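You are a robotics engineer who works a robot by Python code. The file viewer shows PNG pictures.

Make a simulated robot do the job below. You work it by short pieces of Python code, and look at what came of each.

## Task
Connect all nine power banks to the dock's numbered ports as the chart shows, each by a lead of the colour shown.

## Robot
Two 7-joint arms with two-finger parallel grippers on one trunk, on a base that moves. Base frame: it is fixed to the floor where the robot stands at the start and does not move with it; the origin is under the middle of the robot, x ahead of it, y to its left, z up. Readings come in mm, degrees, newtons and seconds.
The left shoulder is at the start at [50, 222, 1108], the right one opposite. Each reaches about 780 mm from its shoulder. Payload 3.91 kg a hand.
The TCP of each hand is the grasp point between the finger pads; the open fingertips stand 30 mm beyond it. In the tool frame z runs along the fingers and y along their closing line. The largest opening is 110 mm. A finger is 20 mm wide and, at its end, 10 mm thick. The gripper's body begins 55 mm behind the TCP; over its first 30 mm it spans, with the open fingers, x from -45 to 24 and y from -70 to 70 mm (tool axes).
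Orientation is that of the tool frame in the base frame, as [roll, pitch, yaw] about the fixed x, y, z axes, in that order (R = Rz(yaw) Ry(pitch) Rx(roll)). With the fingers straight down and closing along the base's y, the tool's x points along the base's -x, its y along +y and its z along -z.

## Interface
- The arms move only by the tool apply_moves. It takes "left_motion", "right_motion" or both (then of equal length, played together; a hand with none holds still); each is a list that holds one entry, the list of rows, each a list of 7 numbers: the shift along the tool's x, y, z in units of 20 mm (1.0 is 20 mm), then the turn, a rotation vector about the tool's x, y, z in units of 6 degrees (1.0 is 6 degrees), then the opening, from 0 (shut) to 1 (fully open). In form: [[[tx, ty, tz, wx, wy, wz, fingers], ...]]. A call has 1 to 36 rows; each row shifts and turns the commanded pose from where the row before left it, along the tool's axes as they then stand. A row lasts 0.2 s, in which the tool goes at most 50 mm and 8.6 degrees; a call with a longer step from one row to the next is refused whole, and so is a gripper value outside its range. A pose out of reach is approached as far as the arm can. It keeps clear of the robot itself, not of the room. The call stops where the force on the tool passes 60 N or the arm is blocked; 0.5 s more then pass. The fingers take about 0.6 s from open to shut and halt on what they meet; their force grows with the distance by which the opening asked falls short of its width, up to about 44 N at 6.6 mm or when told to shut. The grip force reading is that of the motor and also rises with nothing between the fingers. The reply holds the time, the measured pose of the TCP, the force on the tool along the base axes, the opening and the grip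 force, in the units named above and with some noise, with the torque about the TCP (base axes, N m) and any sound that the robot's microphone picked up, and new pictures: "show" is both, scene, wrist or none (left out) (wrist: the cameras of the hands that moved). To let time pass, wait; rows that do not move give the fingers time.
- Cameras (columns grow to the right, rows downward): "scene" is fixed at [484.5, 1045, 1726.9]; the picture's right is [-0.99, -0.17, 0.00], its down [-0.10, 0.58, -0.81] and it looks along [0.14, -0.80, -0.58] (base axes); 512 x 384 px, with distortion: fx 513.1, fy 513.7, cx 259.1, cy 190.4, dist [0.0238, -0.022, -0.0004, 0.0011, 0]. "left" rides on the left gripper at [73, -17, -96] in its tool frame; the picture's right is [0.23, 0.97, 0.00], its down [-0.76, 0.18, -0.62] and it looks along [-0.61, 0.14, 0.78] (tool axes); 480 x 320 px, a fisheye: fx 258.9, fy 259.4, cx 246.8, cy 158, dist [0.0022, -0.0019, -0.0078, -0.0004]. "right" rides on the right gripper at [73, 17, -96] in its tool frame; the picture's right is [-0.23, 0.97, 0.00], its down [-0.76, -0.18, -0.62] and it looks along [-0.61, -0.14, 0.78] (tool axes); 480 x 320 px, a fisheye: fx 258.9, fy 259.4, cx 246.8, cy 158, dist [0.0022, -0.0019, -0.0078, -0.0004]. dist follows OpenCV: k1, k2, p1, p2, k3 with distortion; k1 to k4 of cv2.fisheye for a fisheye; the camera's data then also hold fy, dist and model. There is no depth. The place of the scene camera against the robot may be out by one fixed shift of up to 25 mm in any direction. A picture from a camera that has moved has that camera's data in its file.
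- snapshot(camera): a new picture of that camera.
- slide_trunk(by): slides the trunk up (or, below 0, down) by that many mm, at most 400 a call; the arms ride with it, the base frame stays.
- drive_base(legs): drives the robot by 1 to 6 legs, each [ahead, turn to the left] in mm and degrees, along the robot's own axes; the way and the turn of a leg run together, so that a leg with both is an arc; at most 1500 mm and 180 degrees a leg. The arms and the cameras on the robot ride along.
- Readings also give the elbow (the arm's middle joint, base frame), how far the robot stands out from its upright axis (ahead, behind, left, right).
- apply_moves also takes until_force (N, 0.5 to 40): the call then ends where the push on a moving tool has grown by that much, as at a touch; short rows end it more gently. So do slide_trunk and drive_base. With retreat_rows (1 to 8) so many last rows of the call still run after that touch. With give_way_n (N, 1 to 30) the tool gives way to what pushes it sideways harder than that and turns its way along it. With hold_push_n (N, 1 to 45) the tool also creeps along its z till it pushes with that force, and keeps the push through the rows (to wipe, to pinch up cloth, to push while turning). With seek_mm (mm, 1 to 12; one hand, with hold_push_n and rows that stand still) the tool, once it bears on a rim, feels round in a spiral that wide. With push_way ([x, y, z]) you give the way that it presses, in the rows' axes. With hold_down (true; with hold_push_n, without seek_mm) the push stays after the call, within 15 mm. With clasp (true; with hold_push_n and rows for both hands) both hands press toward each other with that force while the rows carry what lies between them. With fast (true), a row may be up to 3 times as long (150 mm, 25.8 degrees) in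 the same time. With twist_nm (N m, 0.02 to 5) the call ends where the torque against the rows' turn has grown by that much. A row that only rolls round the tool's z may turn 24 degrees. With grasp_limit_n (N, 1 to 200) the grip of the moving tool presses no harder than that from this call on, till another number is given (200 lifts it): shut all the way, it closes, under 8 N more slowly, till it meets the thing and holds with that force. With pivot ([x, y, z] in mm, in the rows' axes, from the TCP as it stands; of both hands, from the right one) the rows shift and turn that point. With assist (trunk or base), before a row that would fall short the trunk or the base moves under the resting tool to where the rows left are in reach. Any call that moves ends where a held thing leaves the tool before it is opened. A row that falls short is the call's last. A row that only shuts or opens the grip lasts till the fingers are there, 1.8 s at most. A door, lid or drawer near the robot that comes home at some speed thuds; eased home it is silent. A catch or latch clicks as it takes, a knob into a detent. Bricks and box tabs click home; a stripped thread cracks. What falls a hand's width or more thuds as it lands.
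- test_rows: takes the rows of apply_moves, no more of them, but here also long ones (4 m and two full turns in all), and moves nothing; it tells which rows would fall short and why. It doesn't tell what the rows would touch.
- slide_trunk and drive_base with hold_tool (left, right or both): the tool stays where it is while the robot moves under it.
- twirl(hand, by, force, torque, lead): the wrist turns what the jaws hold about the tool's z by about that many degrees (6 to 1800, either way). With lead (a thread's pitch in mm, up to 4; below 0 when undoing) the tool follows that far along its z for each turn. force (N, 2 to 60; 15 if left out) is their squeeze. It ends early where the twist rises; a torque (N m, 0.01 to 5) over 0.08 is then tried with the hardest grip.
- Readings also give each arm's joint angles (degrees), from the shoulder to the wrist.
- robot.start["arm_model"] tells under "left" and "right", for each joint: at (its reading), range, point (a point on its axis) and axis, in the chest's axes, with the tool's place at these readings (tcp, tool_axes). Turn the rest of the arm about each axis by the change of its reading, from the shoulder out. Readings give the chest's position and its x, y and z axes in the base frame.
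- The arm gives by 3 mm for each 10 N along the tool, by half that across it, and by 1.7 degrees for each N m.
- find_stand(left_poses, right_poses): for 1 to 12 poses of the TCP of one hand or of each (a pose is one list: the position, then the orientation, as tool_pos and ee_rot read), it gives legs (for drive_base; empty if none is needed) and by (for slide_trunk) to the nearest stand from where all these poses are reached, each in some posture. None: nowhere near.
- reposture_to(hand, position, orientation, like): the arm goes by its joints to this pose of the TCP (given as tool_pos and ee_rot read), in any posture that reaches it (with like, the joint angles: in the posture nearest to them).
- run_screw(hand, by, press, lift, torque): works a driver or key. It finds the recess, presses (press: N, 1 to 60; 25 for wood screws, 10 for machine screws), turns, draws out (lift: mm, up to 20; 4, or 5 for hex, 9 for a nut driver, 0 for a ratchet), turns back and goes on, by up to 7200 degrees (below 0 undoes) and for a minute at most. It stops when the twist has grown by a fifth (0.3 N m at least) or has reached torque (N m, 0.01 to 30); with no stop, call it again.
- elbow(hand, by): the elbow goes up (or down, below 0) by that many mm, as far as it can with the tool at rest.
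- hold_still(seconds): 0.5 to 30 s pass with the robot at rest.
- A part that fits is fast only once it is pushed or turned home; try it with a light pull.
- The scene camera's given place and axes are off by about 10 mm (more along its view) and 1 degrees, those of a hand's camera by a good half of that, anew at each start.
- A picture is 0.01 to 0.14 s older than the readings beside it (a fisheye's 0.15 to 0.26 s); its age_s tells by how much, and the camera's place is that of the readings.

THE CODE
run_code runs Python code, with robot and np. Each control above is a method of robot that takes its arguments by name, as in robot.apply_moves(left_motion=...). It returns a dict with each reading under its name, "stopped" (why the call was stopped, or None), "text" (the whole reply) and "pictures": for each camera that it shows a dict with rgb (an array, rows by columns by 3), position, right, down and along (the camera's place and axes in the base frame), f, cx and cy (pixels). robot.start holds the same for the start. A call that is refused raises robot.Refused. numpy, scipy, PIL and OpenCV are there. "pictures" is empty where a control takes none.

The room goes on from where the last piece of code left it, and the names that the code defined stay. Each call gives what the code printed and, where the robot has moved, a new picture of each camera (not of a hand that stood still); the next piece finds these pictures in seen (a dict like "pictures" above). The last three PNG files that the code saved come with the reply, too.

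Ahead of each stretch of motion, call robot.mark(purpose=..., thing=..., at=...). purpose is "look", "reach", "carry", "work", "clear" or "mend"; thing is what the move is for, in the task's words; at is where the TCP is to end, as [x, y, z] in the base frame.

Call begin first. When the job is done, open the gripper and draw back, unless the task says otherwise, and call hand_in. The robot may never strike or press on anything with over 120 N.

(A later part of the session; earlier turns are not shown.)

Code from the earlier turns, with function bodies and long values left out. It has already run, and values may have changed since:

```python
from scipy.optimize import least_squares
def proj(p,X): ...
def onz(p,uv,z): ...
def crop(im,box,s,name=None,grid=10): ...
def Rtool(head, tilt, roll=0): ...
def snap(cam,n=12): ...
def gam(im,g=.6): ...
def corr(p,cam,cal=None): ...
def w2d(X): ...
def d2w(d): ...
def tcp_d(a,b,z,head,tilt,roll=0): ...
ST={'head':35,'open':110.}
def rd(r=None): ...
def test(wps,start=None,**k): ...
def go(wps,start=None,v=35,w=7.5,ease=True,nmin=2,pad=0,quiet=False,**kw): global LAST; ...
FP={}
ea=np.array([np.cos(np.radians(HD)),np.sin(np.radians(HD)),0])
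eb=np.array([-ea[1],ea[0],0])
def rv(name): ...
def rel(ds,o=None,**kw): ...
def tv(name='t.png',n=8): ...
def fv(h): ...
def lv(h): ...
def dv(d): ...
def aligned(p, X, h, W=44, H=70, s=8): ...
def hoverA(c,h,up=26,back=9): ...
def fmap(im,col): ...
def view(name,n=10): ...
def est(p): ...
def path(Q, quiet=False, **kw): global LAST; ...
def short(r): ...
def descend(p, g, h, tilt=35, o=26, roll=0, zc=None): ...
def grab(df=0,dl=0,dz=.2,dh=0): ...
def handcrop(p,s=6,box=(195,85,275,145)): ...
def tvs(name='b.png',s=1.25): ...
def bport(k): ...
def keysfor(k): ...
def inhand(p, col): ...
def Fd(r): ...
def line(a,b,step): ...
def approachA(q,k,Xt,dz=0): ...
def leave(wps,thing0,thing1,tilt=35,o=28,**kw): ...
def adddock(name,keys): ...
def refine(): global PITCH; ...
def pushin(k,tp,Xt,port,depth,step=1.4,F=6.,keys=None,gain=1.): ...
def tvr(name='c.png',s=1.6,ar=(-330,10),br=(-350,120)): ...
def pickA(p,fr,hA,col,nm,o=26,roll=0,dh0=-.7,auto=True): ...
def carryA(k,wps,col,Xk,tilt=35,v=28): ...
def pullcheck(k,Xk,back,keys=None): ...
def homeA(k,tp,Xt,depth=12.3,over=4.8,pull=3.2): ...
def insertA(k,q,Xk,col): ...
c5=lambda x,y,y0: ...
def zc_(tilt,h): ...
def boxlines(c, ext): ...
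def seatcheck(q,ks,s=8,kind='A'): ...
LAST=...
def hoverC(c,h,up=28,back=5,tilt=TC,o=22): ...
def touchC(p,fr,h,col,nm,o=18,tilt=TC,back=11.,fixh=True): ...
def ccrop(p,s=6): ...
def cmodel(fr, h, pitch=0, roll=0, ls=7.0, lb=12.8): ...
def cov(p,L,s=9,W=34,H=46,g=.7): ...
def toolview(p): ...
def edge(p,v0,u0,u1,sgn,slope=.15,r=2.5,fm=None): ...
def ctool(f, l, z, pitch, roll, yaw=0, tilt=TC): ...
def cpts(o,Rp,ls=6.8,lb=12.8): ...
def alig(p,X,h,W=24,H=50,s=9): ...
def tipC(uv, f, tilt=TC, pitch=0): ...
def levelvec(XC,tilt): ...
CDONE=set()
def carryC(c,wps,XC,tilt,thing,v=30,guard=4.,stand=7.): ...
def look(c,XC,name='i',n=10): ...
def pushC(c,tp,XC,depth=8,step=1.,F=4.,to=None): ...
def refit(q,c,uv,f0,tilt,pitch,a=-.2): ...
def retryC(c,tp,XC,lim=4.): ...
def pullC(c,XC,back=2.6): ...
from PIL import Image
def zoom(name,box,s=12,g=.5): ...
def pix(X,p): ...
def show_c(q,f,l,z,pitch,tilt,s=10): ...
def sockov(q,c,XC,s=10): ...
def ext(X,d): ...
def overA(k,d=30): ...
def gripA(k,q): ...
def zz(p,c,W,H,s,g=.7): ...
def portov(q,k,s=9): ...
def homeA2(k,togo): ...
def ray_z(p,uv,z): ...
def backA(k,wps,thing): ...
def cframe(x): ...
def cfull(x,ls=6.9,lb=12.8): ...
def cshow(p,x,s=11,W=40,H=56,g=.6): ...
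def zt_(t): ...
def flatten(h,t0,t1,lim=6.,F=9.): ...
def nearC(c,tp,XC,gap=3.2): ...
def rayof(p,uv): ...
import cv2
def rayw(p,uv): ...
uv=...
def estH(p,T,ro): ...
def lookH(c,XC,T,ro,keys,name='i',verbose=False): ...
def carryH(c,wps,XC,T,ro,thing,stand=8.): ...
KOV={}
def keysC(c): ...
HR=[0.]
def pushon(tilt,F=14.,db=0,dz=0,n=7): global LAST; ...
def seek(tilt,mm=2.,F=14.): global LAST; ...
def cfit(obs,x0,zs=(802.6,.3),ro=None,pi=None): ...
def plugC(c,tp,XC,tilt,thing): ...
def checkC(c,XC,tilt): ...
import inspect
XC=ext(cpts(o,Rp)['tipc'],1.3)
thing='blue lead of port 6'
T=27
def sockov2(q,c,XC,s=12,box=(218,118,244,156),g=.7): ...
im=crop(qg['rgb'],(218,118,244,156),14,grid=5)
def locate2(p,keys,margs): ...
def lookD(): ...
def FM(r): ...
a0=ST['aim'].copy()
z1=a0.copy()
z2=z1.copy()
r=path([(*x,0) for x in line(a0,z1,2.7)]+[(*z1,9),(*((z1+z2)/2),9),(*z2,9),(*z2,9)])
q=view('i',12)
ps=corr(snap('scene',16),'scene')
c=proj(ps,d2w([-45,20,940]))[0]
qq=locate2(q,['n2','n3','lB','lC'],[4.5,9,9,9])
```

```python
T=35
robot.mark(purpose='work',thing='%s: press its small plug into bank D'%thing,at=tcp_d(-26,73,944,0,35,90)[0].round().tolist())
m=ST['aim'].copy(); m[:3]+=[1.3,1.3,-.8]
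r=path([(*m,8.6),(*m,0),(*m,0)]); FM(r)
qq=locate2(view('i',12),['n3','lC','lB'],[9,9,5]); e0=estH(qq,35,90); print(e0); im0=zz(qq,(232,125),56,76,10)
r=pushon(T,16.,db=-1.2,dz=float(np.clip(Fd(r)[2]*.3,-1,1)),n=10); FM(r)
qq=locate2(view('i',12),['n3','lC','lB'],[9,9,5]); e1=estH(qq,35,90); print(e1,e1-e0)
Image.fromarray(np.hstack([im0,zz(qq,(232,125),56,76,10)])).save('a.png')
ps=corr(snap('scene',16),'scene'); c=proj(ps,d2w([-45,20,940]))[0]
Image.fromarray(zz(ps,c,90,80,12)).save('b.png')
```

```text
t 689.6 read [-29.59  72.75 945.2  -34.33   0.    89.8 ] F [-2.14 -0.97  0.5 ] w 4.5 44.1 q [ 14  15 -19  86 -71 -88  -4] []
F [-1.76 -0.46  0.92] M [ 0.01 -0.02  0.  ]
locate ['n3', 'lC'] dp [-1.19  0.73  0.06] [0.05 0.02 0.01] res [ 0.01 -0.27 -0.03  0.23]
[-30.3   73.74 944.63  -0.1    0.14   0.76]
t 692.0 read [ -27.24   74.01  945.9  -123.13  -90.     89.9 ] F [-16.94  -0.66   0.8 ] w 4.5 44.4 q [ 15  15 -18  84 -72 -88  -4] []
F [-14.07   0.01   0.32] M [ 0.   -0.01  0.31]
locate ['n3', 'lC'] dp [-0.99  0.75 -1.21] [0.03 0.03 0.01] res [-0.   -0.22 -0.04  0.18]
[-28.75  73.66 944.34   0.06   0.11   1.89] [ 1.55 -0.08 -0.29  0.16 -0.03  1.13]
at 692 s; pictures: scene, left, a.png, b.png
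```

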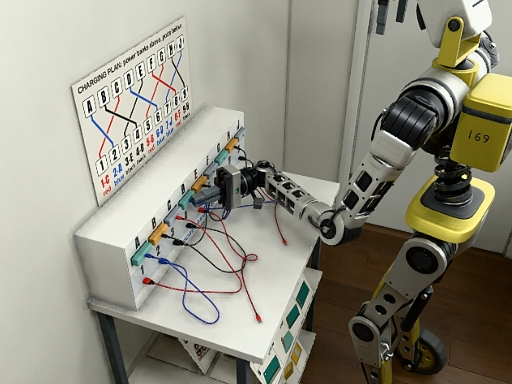

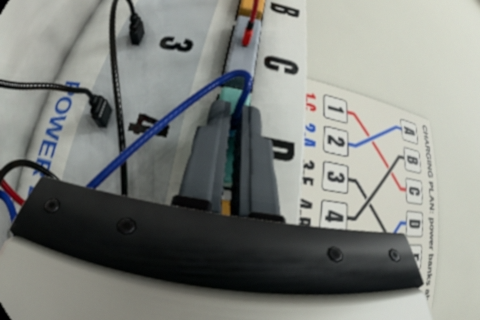

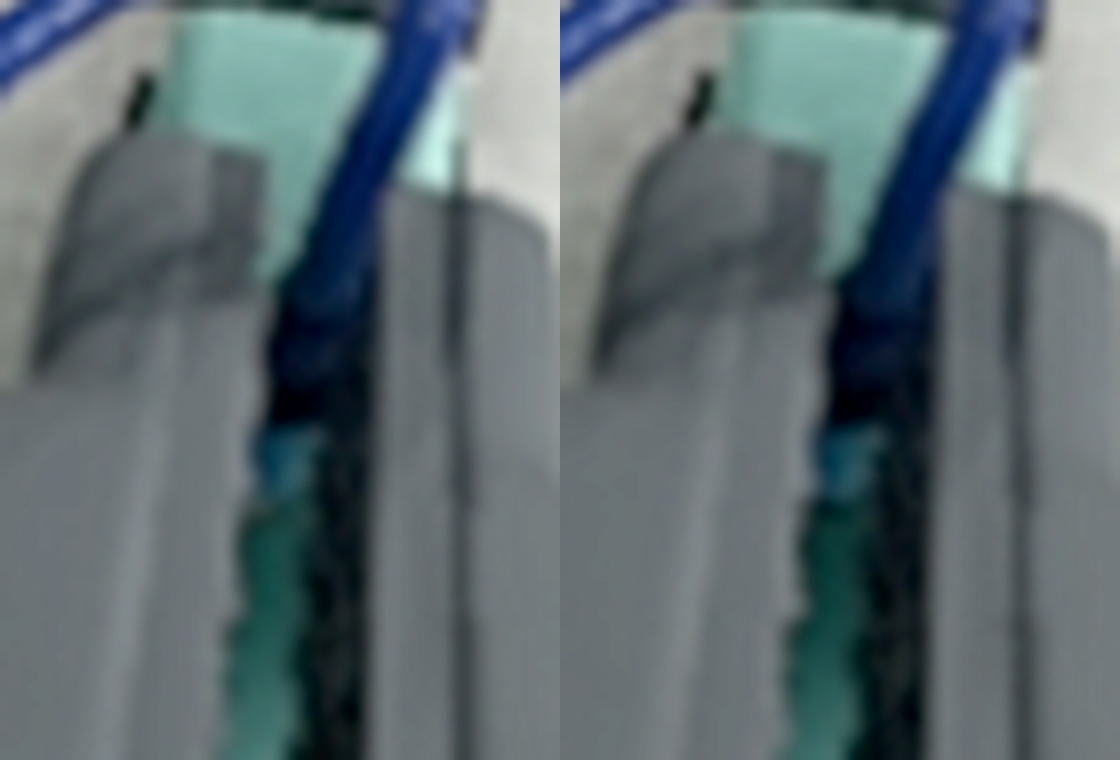

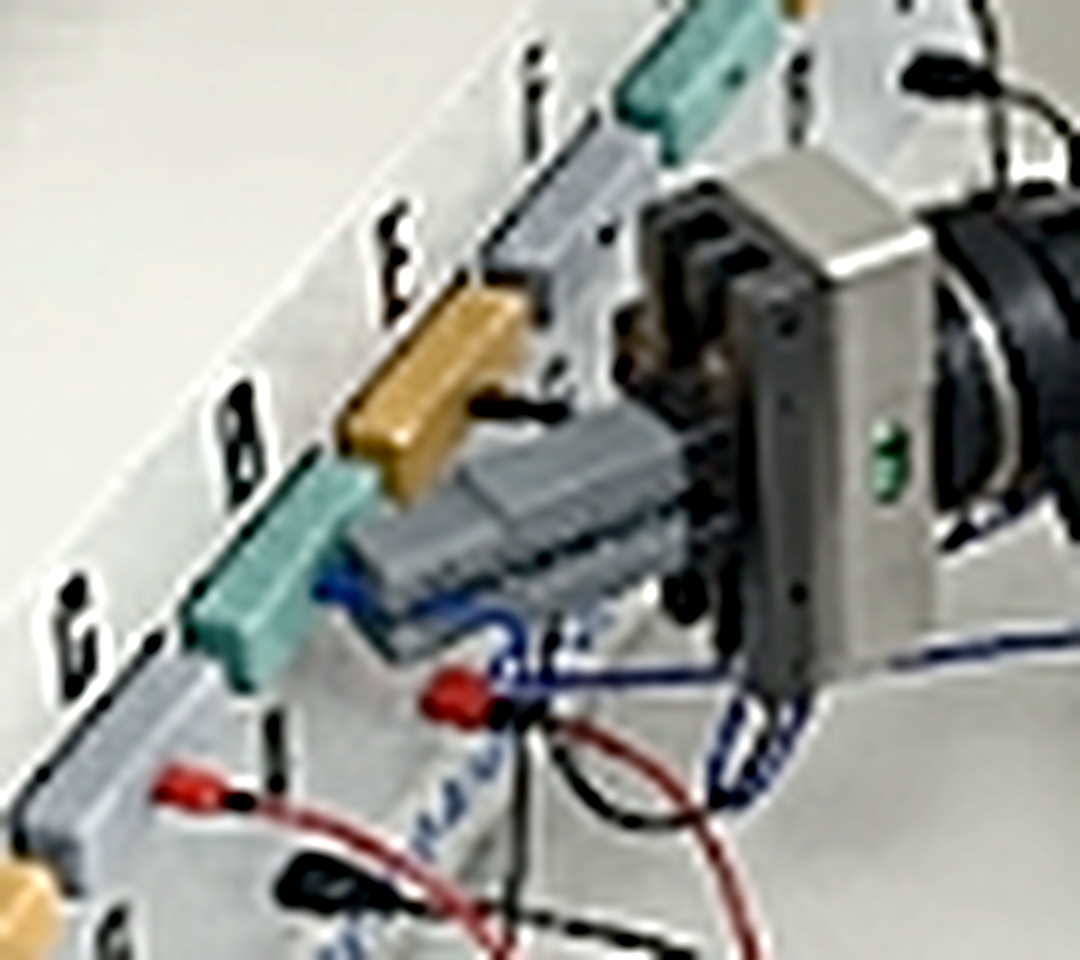

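```python
S=np.array([-16.4,71.7,944.3])
for gap in (0,1,2,3): print(gap,'front',proj(qq,d2w(S+[-gap,-4.8,0]))[0],'rear',proj(qq,d2w(S+[-gap-12.8,-4.8,0]))[0])
im=crop(np.clip(gam(qq['rgb'],.7).astype(float)*1.5,0,255).astype(np.uint8),(218,112,244,150),16,grid=5); im.save('a.png')
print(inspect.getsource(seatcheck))
```

```text
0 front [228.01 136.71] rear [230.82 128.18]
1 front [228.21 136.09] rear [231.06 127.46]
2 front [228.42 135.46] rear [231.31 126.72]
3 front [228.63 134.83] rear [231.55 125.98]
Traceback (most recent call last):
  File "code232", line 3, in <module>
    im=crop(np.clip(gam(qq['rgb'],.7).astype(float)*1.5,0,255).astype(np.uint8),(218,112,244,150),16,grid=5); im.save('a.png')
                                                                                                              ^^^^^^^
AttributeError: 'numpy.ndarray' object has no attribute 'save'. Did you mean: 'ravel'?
at 692 s; pictures: none, as the robot has not moved
```

```python
Image.fromarray(im).save('a.png')
```

```text
at 692 s; pictures: a.png
```

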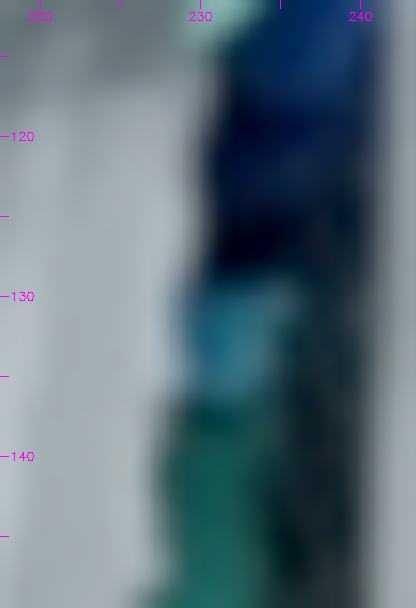

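```python
a0=ST['aim'].copy(); z1=a0.copy(); z1[:3]+=[-8.0,1.4,0]
r=path([(*x,0) for x in line(a0,z1,2.1)+[z1]]); FM(r)
qq=locate2(view('i',12),['n3','lC','lB'],[9,9,5]); e2=estH(qq,35,90); print(e2,e2-e1)
ps=corr(snap('scene',20),'scene'); pr=corr(snap('right',20),'right')
c=proj(ps,d2w([-193,-210,805]))[0]; c2=proj(pr,d2w([-193,-210,805]))[0]; print(c,c2)
Image.fromarray(np.hstack([zz(ps,c,50,50,12),zz(pr,c2,50,50,12)])).save('a.png'); tvr('b.png')
```

```text
t 693.1 read [-28.25  73.22 945.55 -79.63 -45.    89.86] F [ 3.  -1.1  0.2] w 4.5 43.9 q [ 14  15 -18  86 -71 -88  -4] []
F [ 3.  -1.1  0.2] M [-0.03  0.03 -0.12]
locate ['n3', 'lC'] dp [-1.17  1.07 -1.05] [0.04 0.03 0.01] res [ 0.01 -0.27 -0.05  0.22]
[-29.5   73.97 944.51  -0.04   0.14   0.46] [-0.74  0.31  0.17 -0.1   0.03 -1.43]
[287.93 197.18] [343.35  55.82]
at 693 s; pictures: scene, a.png, b.png
```

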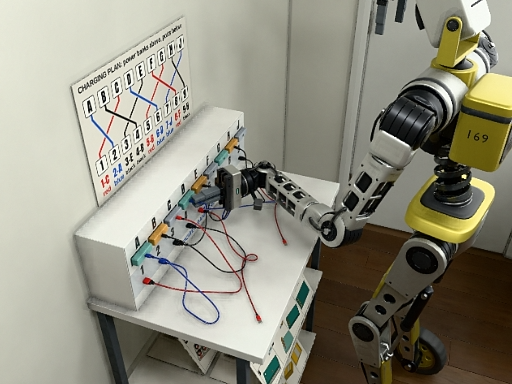

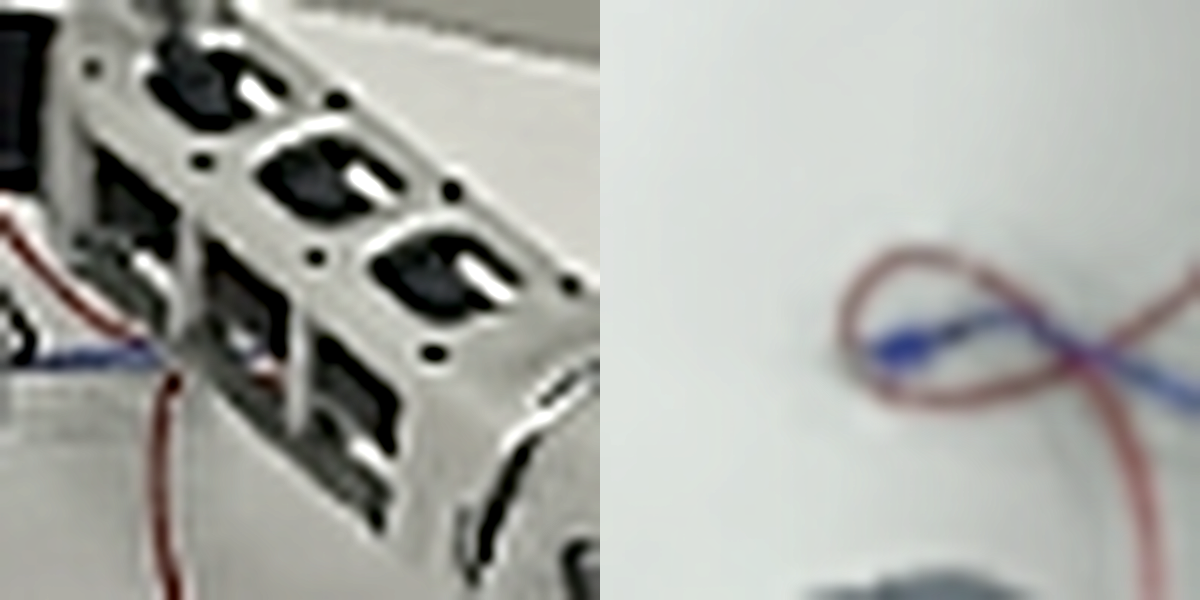

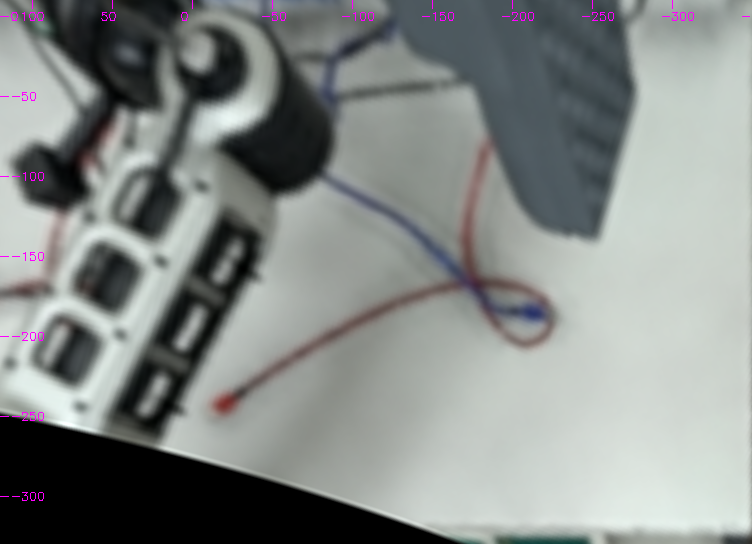

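```python
CDONE.add('D'); HR[0]=0; KOV.clear()
a0=ST['aim'].copy(); a0[0]+=1.0
zt=Rtool(0,35,90)[:,2]
w0=(*(a0[:3]-26*zt+[0,0,3]),0,35,90,18)
hv=hoverC((-186,-214),-90,up=30,back=7,tilt=6)
wps=[w0,(-80,35,985,-3,30,75,22),(-140,-35,985,-28,18,38,22),(-180,-150,920,-72,8,6,22),hv]
t=test(wps,start=a0,v=35,w=7.5)
if 'every row' in t['text']:
    robot.mark(purpose='clear',thing=thing,at=tcp_d(*w0[:6])[0].round().tolist())
    path([(*a0,13),(*a0,18)],quiet=True)
    thing='blue lead of port 7'
    robot.mark(purpose='reach',thing=thing+', small plug',at=tcp_d(*hv[:6])[0].round().tolist())
    r=go(wps,start=ST['aim'],v=35,w=7.5,pad=1,quiet=True); short(r)
    p=view('hJ'); Image.fromarray(zz(p,(232,110),150,130,7)).save('a.png'); tvs('b.png',1.6)
    pr=corr(snap('right',12),'right'); Image.fromarray(zz(pr,(380,90),200,180,5)).save('c.png')
```

```text
22 rows left hand would fall short: row 12, 13, 14, 15, 16, 17 (row 12: the arm would meet the robot's body; short by 13.0 mm and 7.0 degrees; another posture of the arm reaches the last pose; with assist the robot looks for a place from which the rows are in reach)
at 693 s; pictures: scene
```

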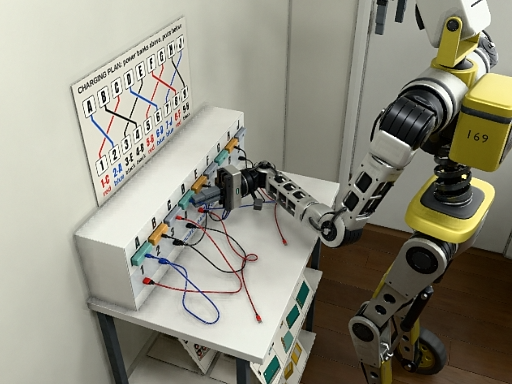

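```python
cands=[[w0,(-80,45,985,0,28,65,22),(-125,30,980,-10,15,20,22),(-160,-60,960,-45,8,0,22),(-180,-160,900,-78,6,0,22),hv],
[w0,(-80,45,980,0,28,60,22),(-115,40,975,-5,12,5,22),(-150,-50,955,-45,6,0,22),(-180,-160,900,-78,6,0,22),hv],
[w0,(-80,40,980,0,28,65,22),(-115,-10,970,-15,15,25,22),(-145,-100,945,-50,8,0,22),(-175,-180,890,-80,6,0,22),hv]]
for w in cands: t=test(w,start=a0,v=35,w=7.5)
```

```text
25 rows left hand would fall short: row 13, 14, 15, 16, 17 (row 13: the arm would meet the robot's body; short by 5.0 mm and 3.0 degrees; another posture of the arm reaches the last pose; with assist the robot looks for a place from which the rows are in reach)
27 rows left hand would fall short: row 14, 15, 16, 17, 18, 19, 20 (row 14: the arm would meet the robot's body; short by 6.0 mm and 4.0 degrees; another posture of the arm reaches the last pose; with assist the robot looks for a place from which the rows are in reach)
24 rows left hand would fall short: row 12, 13, 14, 15, 16, 17 (row 12: the arm would meet the robot's body; short by 6.0 mm and 4.0 degrees; another posture of the arm reaches the last pose; with assist the robot looks for a place from which the rows are in reach)
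at 693 s; pictures: scene
```

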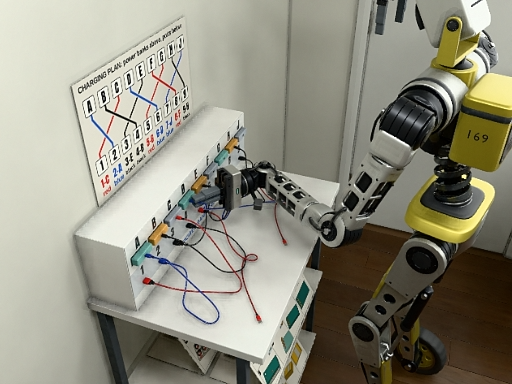

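```python
cands=[[w0,(-80,45,972,-3,28,75,22),(-125,45,962,-15,23,58,22),(-175,10,950,-45,18,20,22),(-185,-90,915,-72,9,3,22),hv],
[w0,(-80,45,972,-3,28,75,22),(-120,45,955,-20,20,50,22),(-150,20,930,-55,15,15,22),(-175,-90,900,-80,8,0,22),hv],
[w0,(-80,50,972,-5,28,75,22),(-115,70,965,-30,25,50,22),(-140,50,950,-65,20,15,22),(-170,-80,915,-85,10,0,22),hv]]
for w in cands:
    for ww in (7.5,5.5): t=test(w,start=a0,v=35,w=ww)
```

```text
23 rows every row is in reach
29 rows every row is in reach
24 rows every row is in reach
30 rows every row is in reach
25 rows every row is in reach
31 rows every row is in reach
at 693 s; pictures: scene
```

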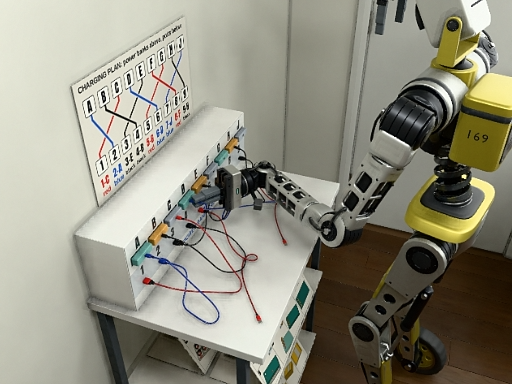

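```python
wps=cands[0]
robot.mark(purpose='clear',thing=thing,at=tcp_d(*w0[:6])[0].round().tolist())
path([(*a0,13),(*a0,18)],quiet=True)
thing='blue lead of port 7'
robot.mark(purpose='reach',thing=thing+', small plug',at=tcp_d(*hv[:6])[0].round().tolist())
r=go(wps,start=ST['aim'],v=35,w=7.5,pad=1,quiet=True); short(r)
p=view('hJ'); Image.fromarray(zz(p,(232,110),150,130,7)).save('a.png'); tvs('b.png',1.6)
pr=corr(snap('right',12),'right'); Image.fromarray(zz(pr,(380,90),200,180,5)).save('c.png')
```

```text
t 699.0 read [-178.69 -206.18  831.76  -89.27    5.9    -0.4 ] F [ 0.71  0.05 -0.2 ] w 22.0 0.1 q [ 34  27 -48 100  46 -98 -24] []
at 699 s; pictures: scene, left, a.png, b.png, c.png
```

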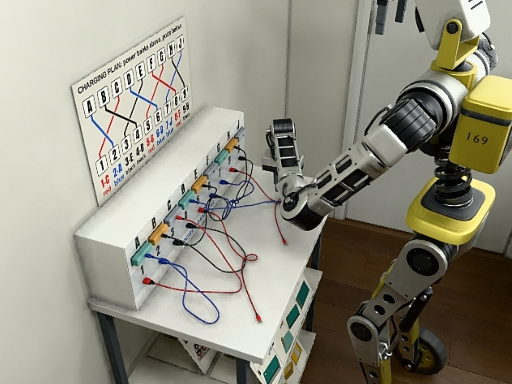

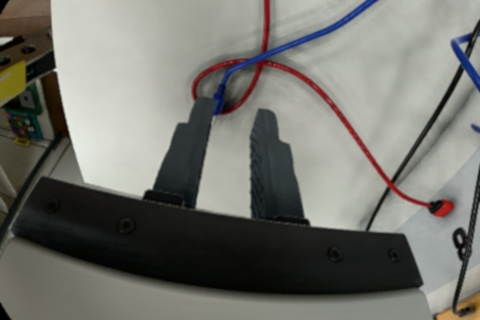

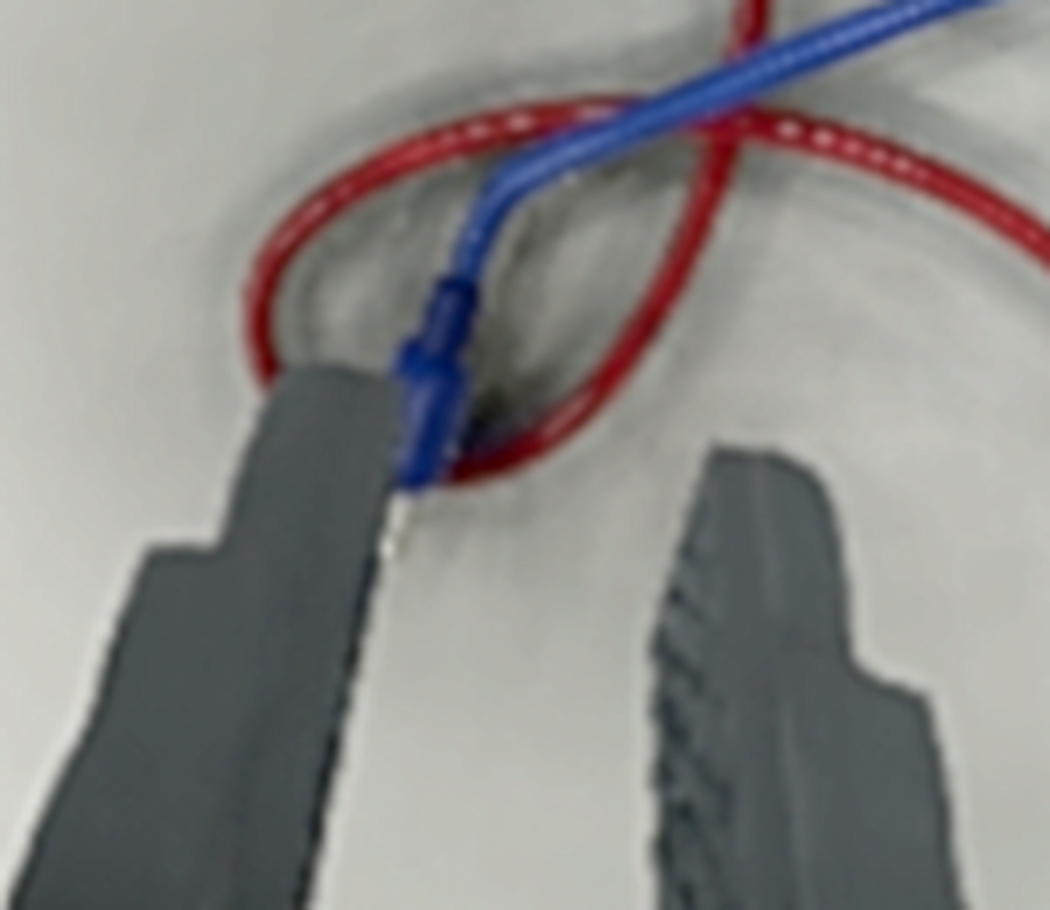

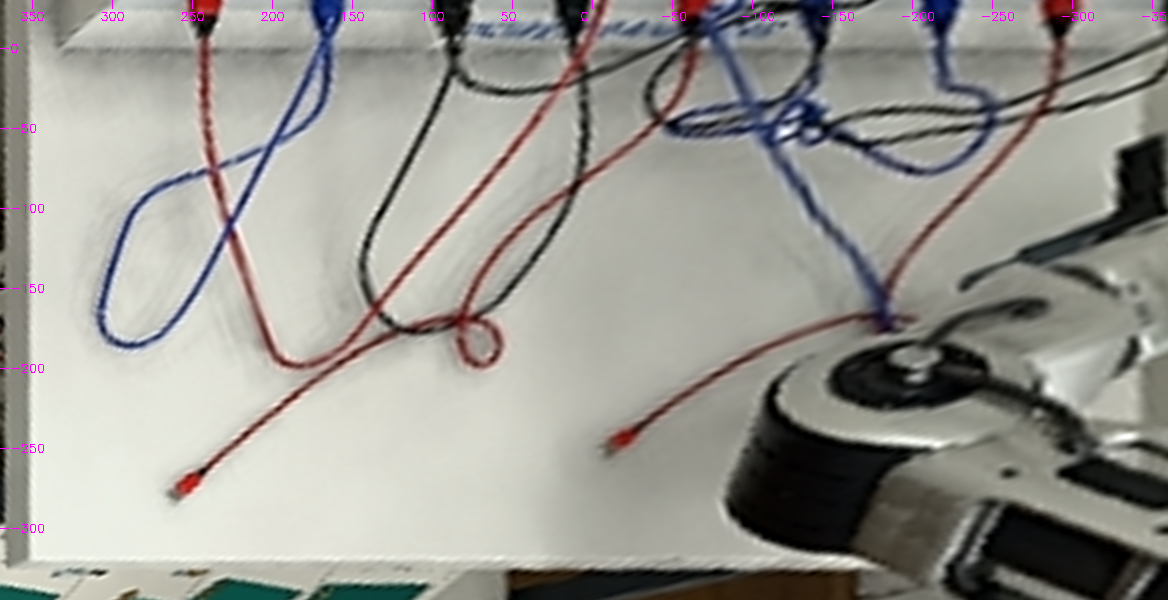

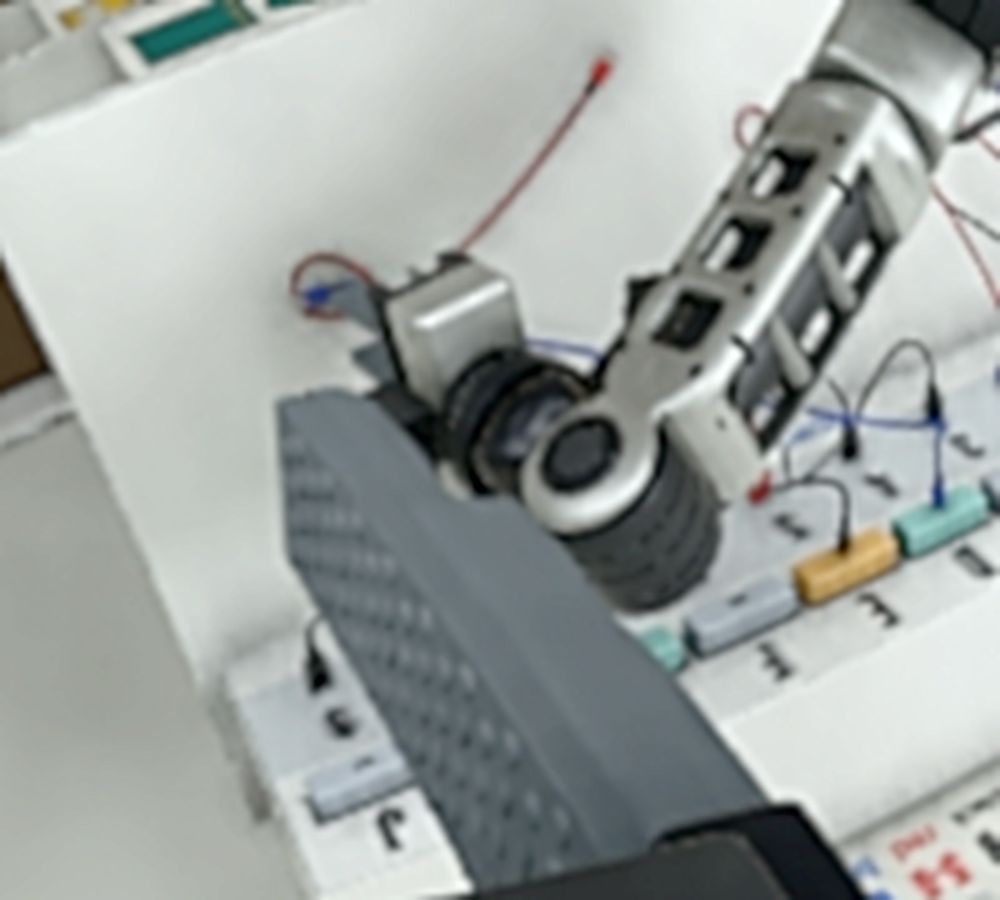

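```python
ST['aim']=np.r_[rd()[:3],-90,6,0]
p=view('hJ',24); pr=corr(snap('right',30),'right')
a=crop(gam(p['rgb'],.6),(200,70,240,132),14,grid=5)
c2=proj(pr,d2w([-186,-213,808]))[0]; x0,y0=int(c2[0]-14),int(c2[1]-14)
b=crop(gam(pr['rgb'],.7),(x0,y0,x0+28,y0+28),31,grid=5)
Image.fromarray(np.hstack([np.array(a)[:868],np.array(b)[:868]])).save('a.png'); print(est(p), w2d(p['position']), w2d(pr['position']))
```

```text
[-179.16 -206.63  830.62  -89.24    5.92   -0.42] [-187.98 -121.36  947.25] [-451.5  -349.84 1412.5 ]
at 699 s; pictures: a.png
```

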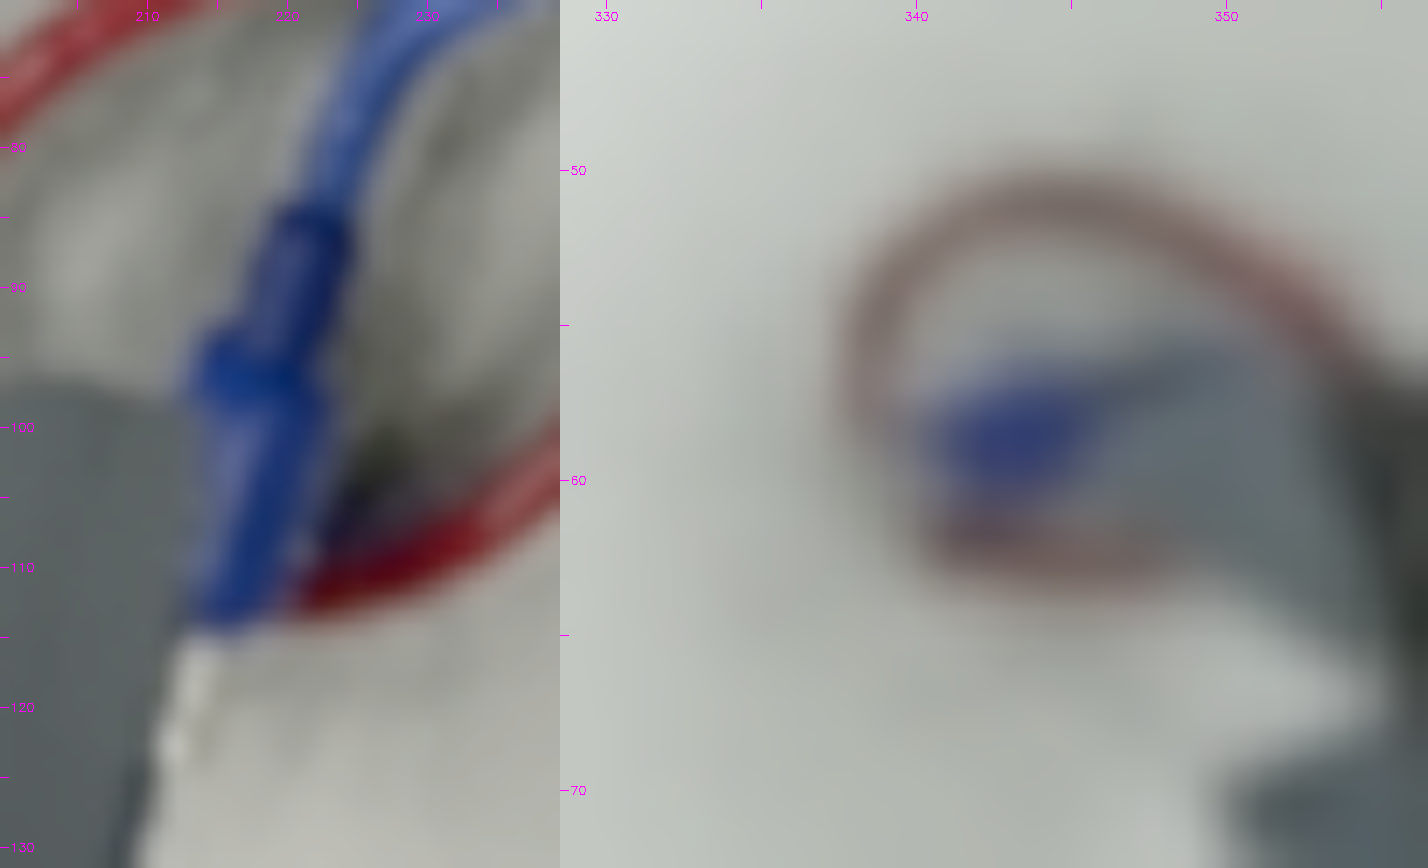

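```python
oJ=[((6.9,3.6,0),(211.8,124)),((0,4.8,0),(215.5,114.6)),((-12.8,4.8,0),(220.3,99.3)),((-20.3,0,0),(221.7,86.5)),((-12.8,-3.9,1.8),(215,94))]
ims=[]
for zs in (804.5,807):
    xj=cfit([(p,oJ)],np.array([-187,-220,zs,-92,0,58.]),zs=(zs,.3))
    o_,R_=cframe(xj); print('right cam body centre',proj(pr,o_-6.4*R_[:,0])[0],'relief',proj(pr,o_-16.5*R_[:,0])[0])
    ims+=cshow(p,xj,s=10,W=34,H=60)[(zs>805):]
Image.fromarray(np.hstack([np.array(i) for i in ims])).save('a.png')
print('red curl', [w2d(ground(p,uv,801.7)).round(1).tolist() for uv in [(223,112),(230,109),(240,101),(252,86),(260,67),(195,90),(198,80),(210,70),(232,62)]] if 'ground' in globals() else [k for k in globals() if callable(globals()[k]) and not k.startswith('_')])
S=FP['cJ']; print(S)
for T_ in (33,):
    w=[(-185,-215,880,-80,T_,0,0),(-150,-240,935,-30,T_,-45,0),(-70,-288,944,0,T_,-90,0),(-27,-288,944,0,T_,-90,0)]
    test(w,start=ST['aim'],v=35,w=7.5)
```

```text
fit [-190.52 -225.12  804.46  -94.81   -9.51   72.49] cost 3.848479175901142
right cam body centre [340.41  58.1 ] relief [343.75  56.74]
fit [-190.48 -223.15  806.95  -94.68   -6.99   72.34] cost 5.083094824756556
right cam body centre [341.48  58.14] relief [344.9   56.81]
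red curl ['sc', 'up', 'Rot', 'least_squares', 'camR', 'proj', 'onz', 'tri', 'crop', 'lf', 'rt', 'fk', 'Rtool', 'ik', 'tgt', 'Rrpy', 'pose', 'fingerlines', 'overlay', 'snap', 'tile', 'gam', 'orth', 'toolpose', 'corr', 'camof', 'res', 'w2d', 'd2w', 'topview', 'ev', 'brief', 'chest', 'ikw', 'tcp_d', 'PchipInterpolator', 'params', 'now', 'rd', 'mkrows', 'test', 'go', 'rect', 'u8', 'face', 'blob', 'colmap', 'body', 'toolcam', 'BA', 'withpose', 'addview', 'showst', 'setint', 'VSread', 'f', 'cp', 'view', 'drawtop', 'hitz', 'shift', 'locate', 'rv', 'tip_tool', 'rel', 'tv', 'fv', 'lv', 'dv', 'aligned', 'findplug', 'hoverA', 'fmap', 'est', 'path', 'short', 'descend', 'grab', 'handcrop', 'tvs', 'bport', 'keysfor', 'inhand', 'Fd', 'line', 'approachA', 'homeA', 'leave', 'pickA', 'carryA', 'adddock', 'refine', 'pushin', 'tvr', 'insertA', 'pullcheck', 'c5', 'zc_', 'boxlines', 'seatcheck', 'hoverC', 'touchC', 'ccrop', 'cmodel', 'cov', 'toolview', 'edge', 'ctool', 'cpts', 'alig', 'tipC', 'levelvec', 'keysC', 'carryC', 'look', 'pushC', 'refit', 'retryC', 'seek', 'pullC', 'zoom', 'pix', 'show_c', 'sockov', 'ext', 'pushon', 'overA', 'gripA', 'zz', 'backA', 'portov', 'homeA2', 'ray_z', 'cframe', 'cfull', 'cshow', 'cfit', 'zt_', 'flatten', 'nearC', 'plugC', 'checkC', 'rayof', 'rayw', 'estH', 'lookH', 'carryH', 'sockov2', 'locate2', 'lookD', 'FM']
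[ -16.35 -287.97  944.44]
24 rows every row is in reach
at 699 s; pictures: scene, a.png
```

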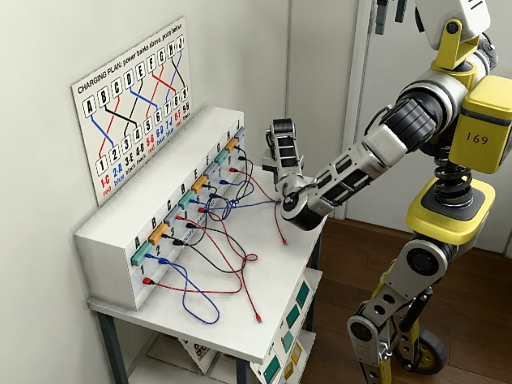

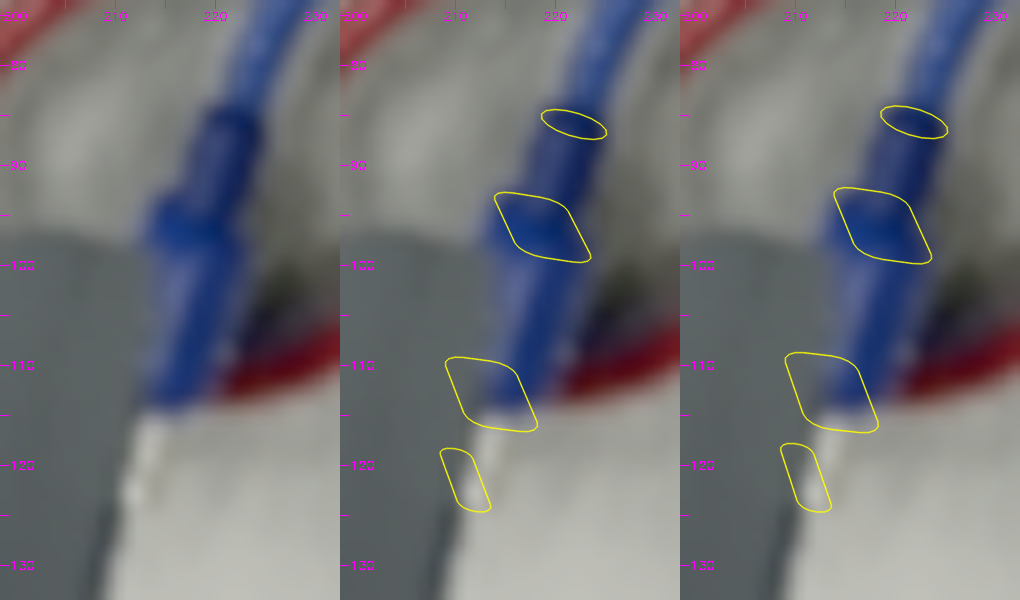

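```python
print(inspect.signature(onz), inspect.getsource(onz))
pts=[(223,111.5),(230,109),(240,102),(252,86),(260,67),(196,98),(194,88),(198,79),(210,70),(232,62)]
W_=[onz(p,uv,801.7) for uv in pts]; W_=np.array(W_).reshape(-1,3); print(w2d(W_).round(1) if True else 0)
uv=proj(pr,W_); print(uv.round(1))
box=(330,42,362,70); b=np.array(crop(gam(pr['rgb'],.7),box,28,grid=5))
for u in uv: cv2.circle(b,(int((u[0]-box[0]+.5)*28),int((u[1]-box[1]+.5)*28)),5,(0,255,0),-1)
Image.fromarray(b).save('a.png')
```

```text
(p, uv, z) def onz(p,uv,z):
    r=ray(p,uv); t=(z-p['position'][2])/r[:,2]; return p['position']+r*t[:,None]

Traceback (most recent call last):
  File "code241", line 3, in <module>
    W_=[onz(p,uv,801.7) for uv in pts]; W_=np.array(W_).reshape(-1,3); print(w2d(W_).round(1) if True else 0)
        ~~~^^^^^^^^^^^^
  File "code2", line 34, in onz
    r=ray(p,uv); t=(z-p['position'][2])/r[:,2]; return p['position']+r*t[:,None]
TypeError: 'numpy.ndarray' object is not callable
at 699 s; pictures: none, as the robot has not moved
```

```python
def bp(p,uv,z):
    s=least_squares(lambda x: proj(p,d2w([x[0],x[1],z]))[0]-np.array(uv,float),w2d(p['position']+p['along']*((z-p['position'][2])/p['along'][2]))[:2]); return np.r_[s.x,z]
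W_=np.array([bp(p,uv,801.7) for uv in pts]); print(W_.round(1))
uv=proj(pr,d2w(W_)); print(uv.round(1))
box=(330,42,362,70); b=np.array(crop(gam(pr['rgb'],.7),box,28,grid=5))
for u in uv: cv2.circle(b,(int((u[0]-box[0]+.5)*28),int((u[1]-box[1]+.5)*28)),5,(0,255,0),-1)
Image.fromarray(b).save('a.png')
```

```text
[[-184.4 -224.4  801.7]
 [-180.2 -221.1  801.7]
 [-174.9 -213.9  801.7]
 [-170.2 -200.1  801.7]
 [-168.9 -185.8  801.7]
 [-204.2 -217.9  801.7]
 [-206.4 -210.5  801.7]
 [-204.7 -203.3  801.7]
 [-198.2 -195.3  801.7]
 [-186.1 -186.8  801.7]]
[[339.   60.6]
 [340.6  61.6]
 [343.8  62.4]
 [349.   61.9]
 [354.   60.4]
 [338.7  52.9]
 [341.   51. ]
 [343.7  50.5]
 [347.3  51.6]
 [351.7  54.6]]
at 699 s; pictures: a.png
```

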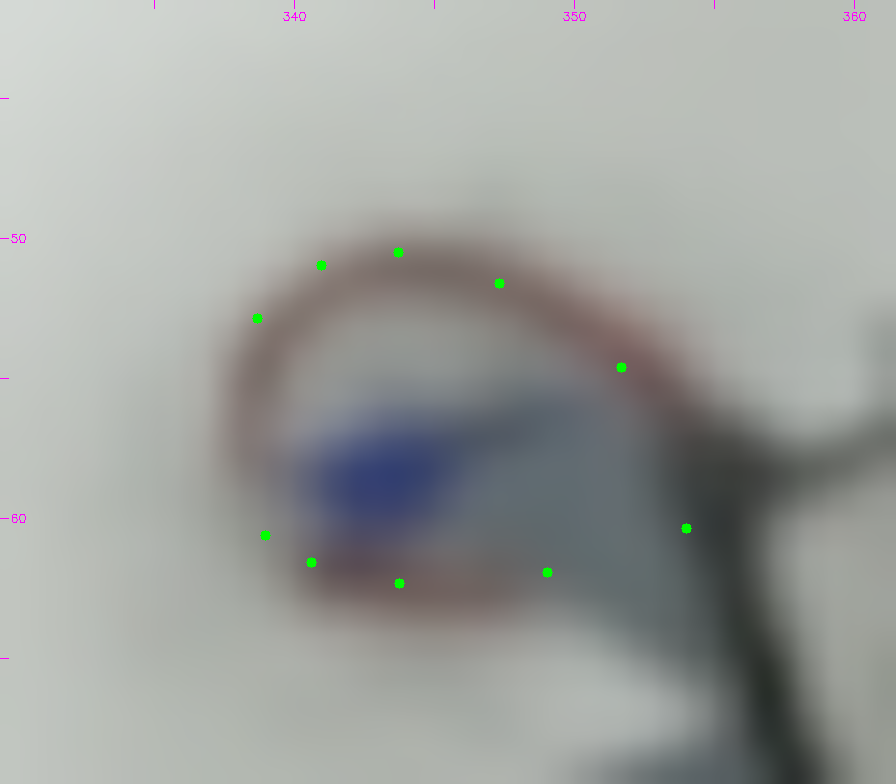

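```python
ps=corr(snap('scene',30),'scene'); c=proj(ps,d2w([-60,-120,880]))[0]; print(c)
box=(185,130,285,230); Image.fromarray(np.array(crop(gam(ps['rgb'],.8),box,10,grid=10))).save('a.png')
box=(330,0,480,320); Image.fromarray(np.array(crop(gam(p['rgb'],.8),box,3,grid=20))).save('b.png')
print({k:proj(ps,d2w(FP[k]))[0].round(1).tolist() for k in ['cH','cJ','cG','cD','p7','p8','p9']})
```

```text
[235.21 183.86]
{'cH': [233.8, 145.7], 'cJ': [242.9, 134.5], 'cG': [223.8, 157.9], 'cD': [189.3, 200.2], 'p7': [220.0, 181.0], 'p8': [229.6, 168.6], 'p9': [238.6, 156.9]}
at 699 s; pictures: a.png, b.png
```

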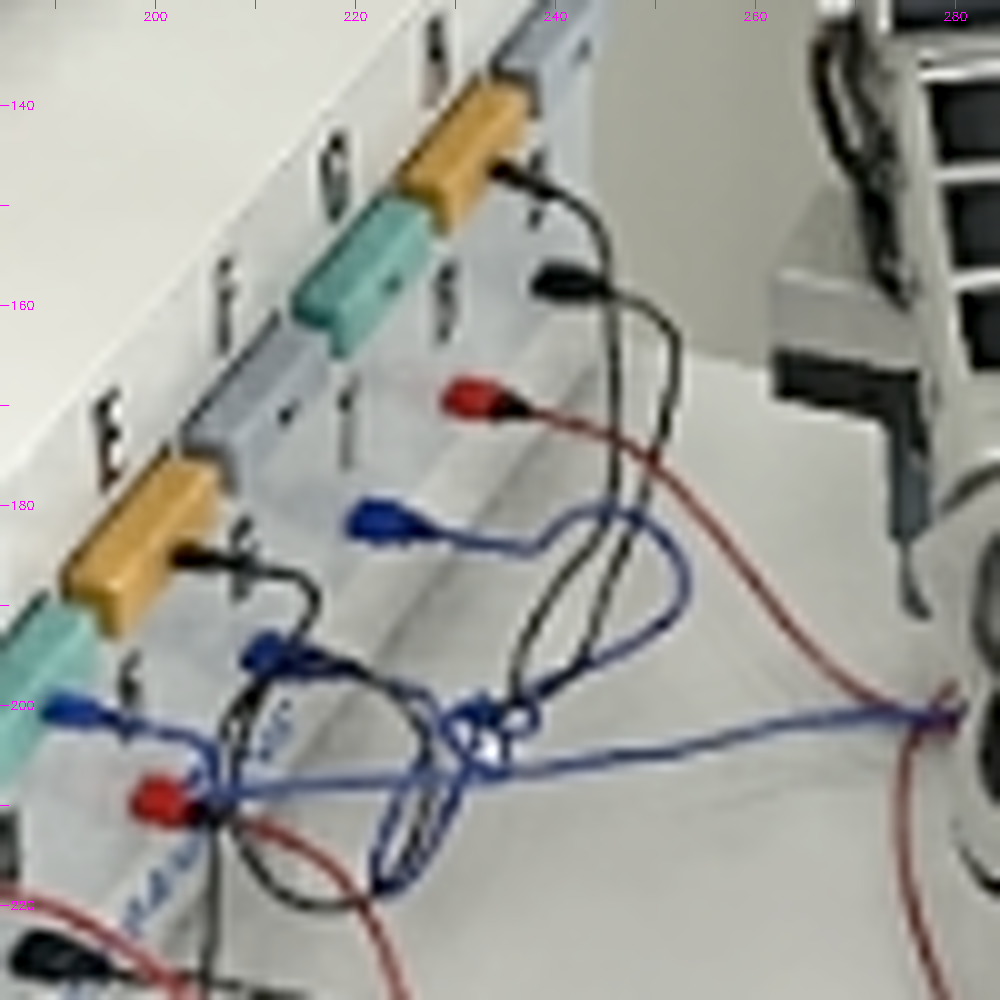

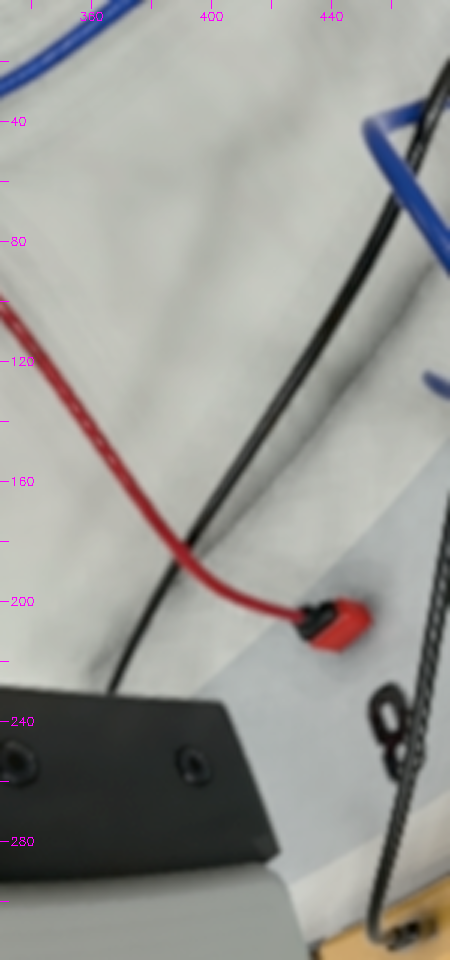

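```python
def curve3(pa,A,pb,B,zr=(800,960)):
    B=np.array(B,float); s=np.r_[0,np.cumsum(np.linalg.norm(np.diff(B,axis=0),axis=1))]; ss=np.linspace(0,s[-1],300); Bd=np.c_[np.interp(ss,s,B[:,0]),np.interp(ss,s,B[:,1])]
    out=[]
    for uv in A:
        X0=bp(pa,uv,zr[0]); C=w2d(pa['position']); ts=np.linspace(.25,1,400); X=C+(X0-C)*ts[:,None]; X=X[(X[:,2]<zr[1])&(X[:,0]<0)]
        u=proj(pb,d2w(X)); d=np.linalg.norm(u[:,None]-Bd[None],axis=2).min(1); i=d.argmin(); out.append(np.r_[X[i],d[i]])
    return np.array(out)
print(curve3(ps,[(243,150),(245,155),(246,160),(246,165),(246,172),(246,178)],p,[(465,311),(455,308),(458,290),(465,255),(472,215),(479,170),(486,120)]).round(0))
print(curve3(ps,[(252,166),(250,175),(247,184),(244,192)],p,[(365,232),(390,185),(420,140),(450,90),(479,20)]).round(0))
print(curve3(ps,[(246,180),(251,183),(253,188),(250,192),(245,195)],p,[(479,90),(465,62),(452,42),(465,36),(479,34)]).round(0))
print(curve3(ps,[(275,201),(268,202),(262,203)],p,[(240,64),(280,50),(320,33),(350,18),(375,0)]).round(0))
```

```text
[[ -47. -213.  938.    1.]
 [ -58. -202.  930.    0.]
 [ -66. -190.  921.    1.]
 [ -70. -180.  910.    0.]
 [ -76. -163.  898.    1.]
 [ -82. -149.  888.    1.]]
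[[ -53. -269.  849.    0.]
 [ -63. -227.  844.    0.]
 [-125.  -53.  940.    1.]
 [ -82. -131.  849.    0.]]
[[-119.  -60.  947.   11.]
 [-133.  -61.  940.    6.]
 [-114. -123.  877.    0.]
 [-108. -115.  867.    0.]
 [ -93. -112.  854.    0.]]
[[-165. -171.  811.    0.]
 [-149. -155.  814.    0.]
 [-136. -137.  819.    1.]]
at 699 s; pictures: none, as the robot has not moved
```

```python
xj=cfit([(p,oJ)],np.array([-190,-222,808,-94,0,70.]),zs=(808,.3))
T=38; h=-94.6; fr=xj[:3].copy(); g=fr-9.3*fv(h)
w=[(g[0],g[1],807,h,T,0,0),(-185,-215,880,-80,T,0,0),(-150,-240,935,-30,T,-45,0),(-70,-288,944,0,T,-90,0),(-26,-288,944,0,T,-90,0)]
t=test(w,start=ST['aim'],v=35,w=7.5)
if 'every row' in t['text']:
    robot.mark(purpose='reach',thing=thing+', small plug',at=tcp_d(g[0],g[1],807,h,T)[0].round().tolist())
    e=est(p); d=ST['aim']-e; d[2]=0; d[3:]=0; a0=ST['aim'].copy(); end=np.r_[g[0],g[1],806.3,h,T,0]+d
    mid=end.copy(); mid[2]=820
    Q=[(*(a0+(mid-a0)*i/5),22+(13-22)*i/5) for i in range(1,6)]
    path(Q,quiet=True)
    p1=view('hJ2'); print(est(p1))
    ims=cshow(p1,xj,s=10,W=44,H=60); Image.fromarray(np.hstack([np.array(i) for i in ims])).save('a.png')
```

```text
fit [-190.47 -222.36  807.95  -94.63   -5.98   72.28] cost 5.598005008935593
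26 rows every row is in reach
[-187.82 -213.5   819.39  -93.88   38.17   -0.26]
at 701 s; pictures: scene, left, a.png
```

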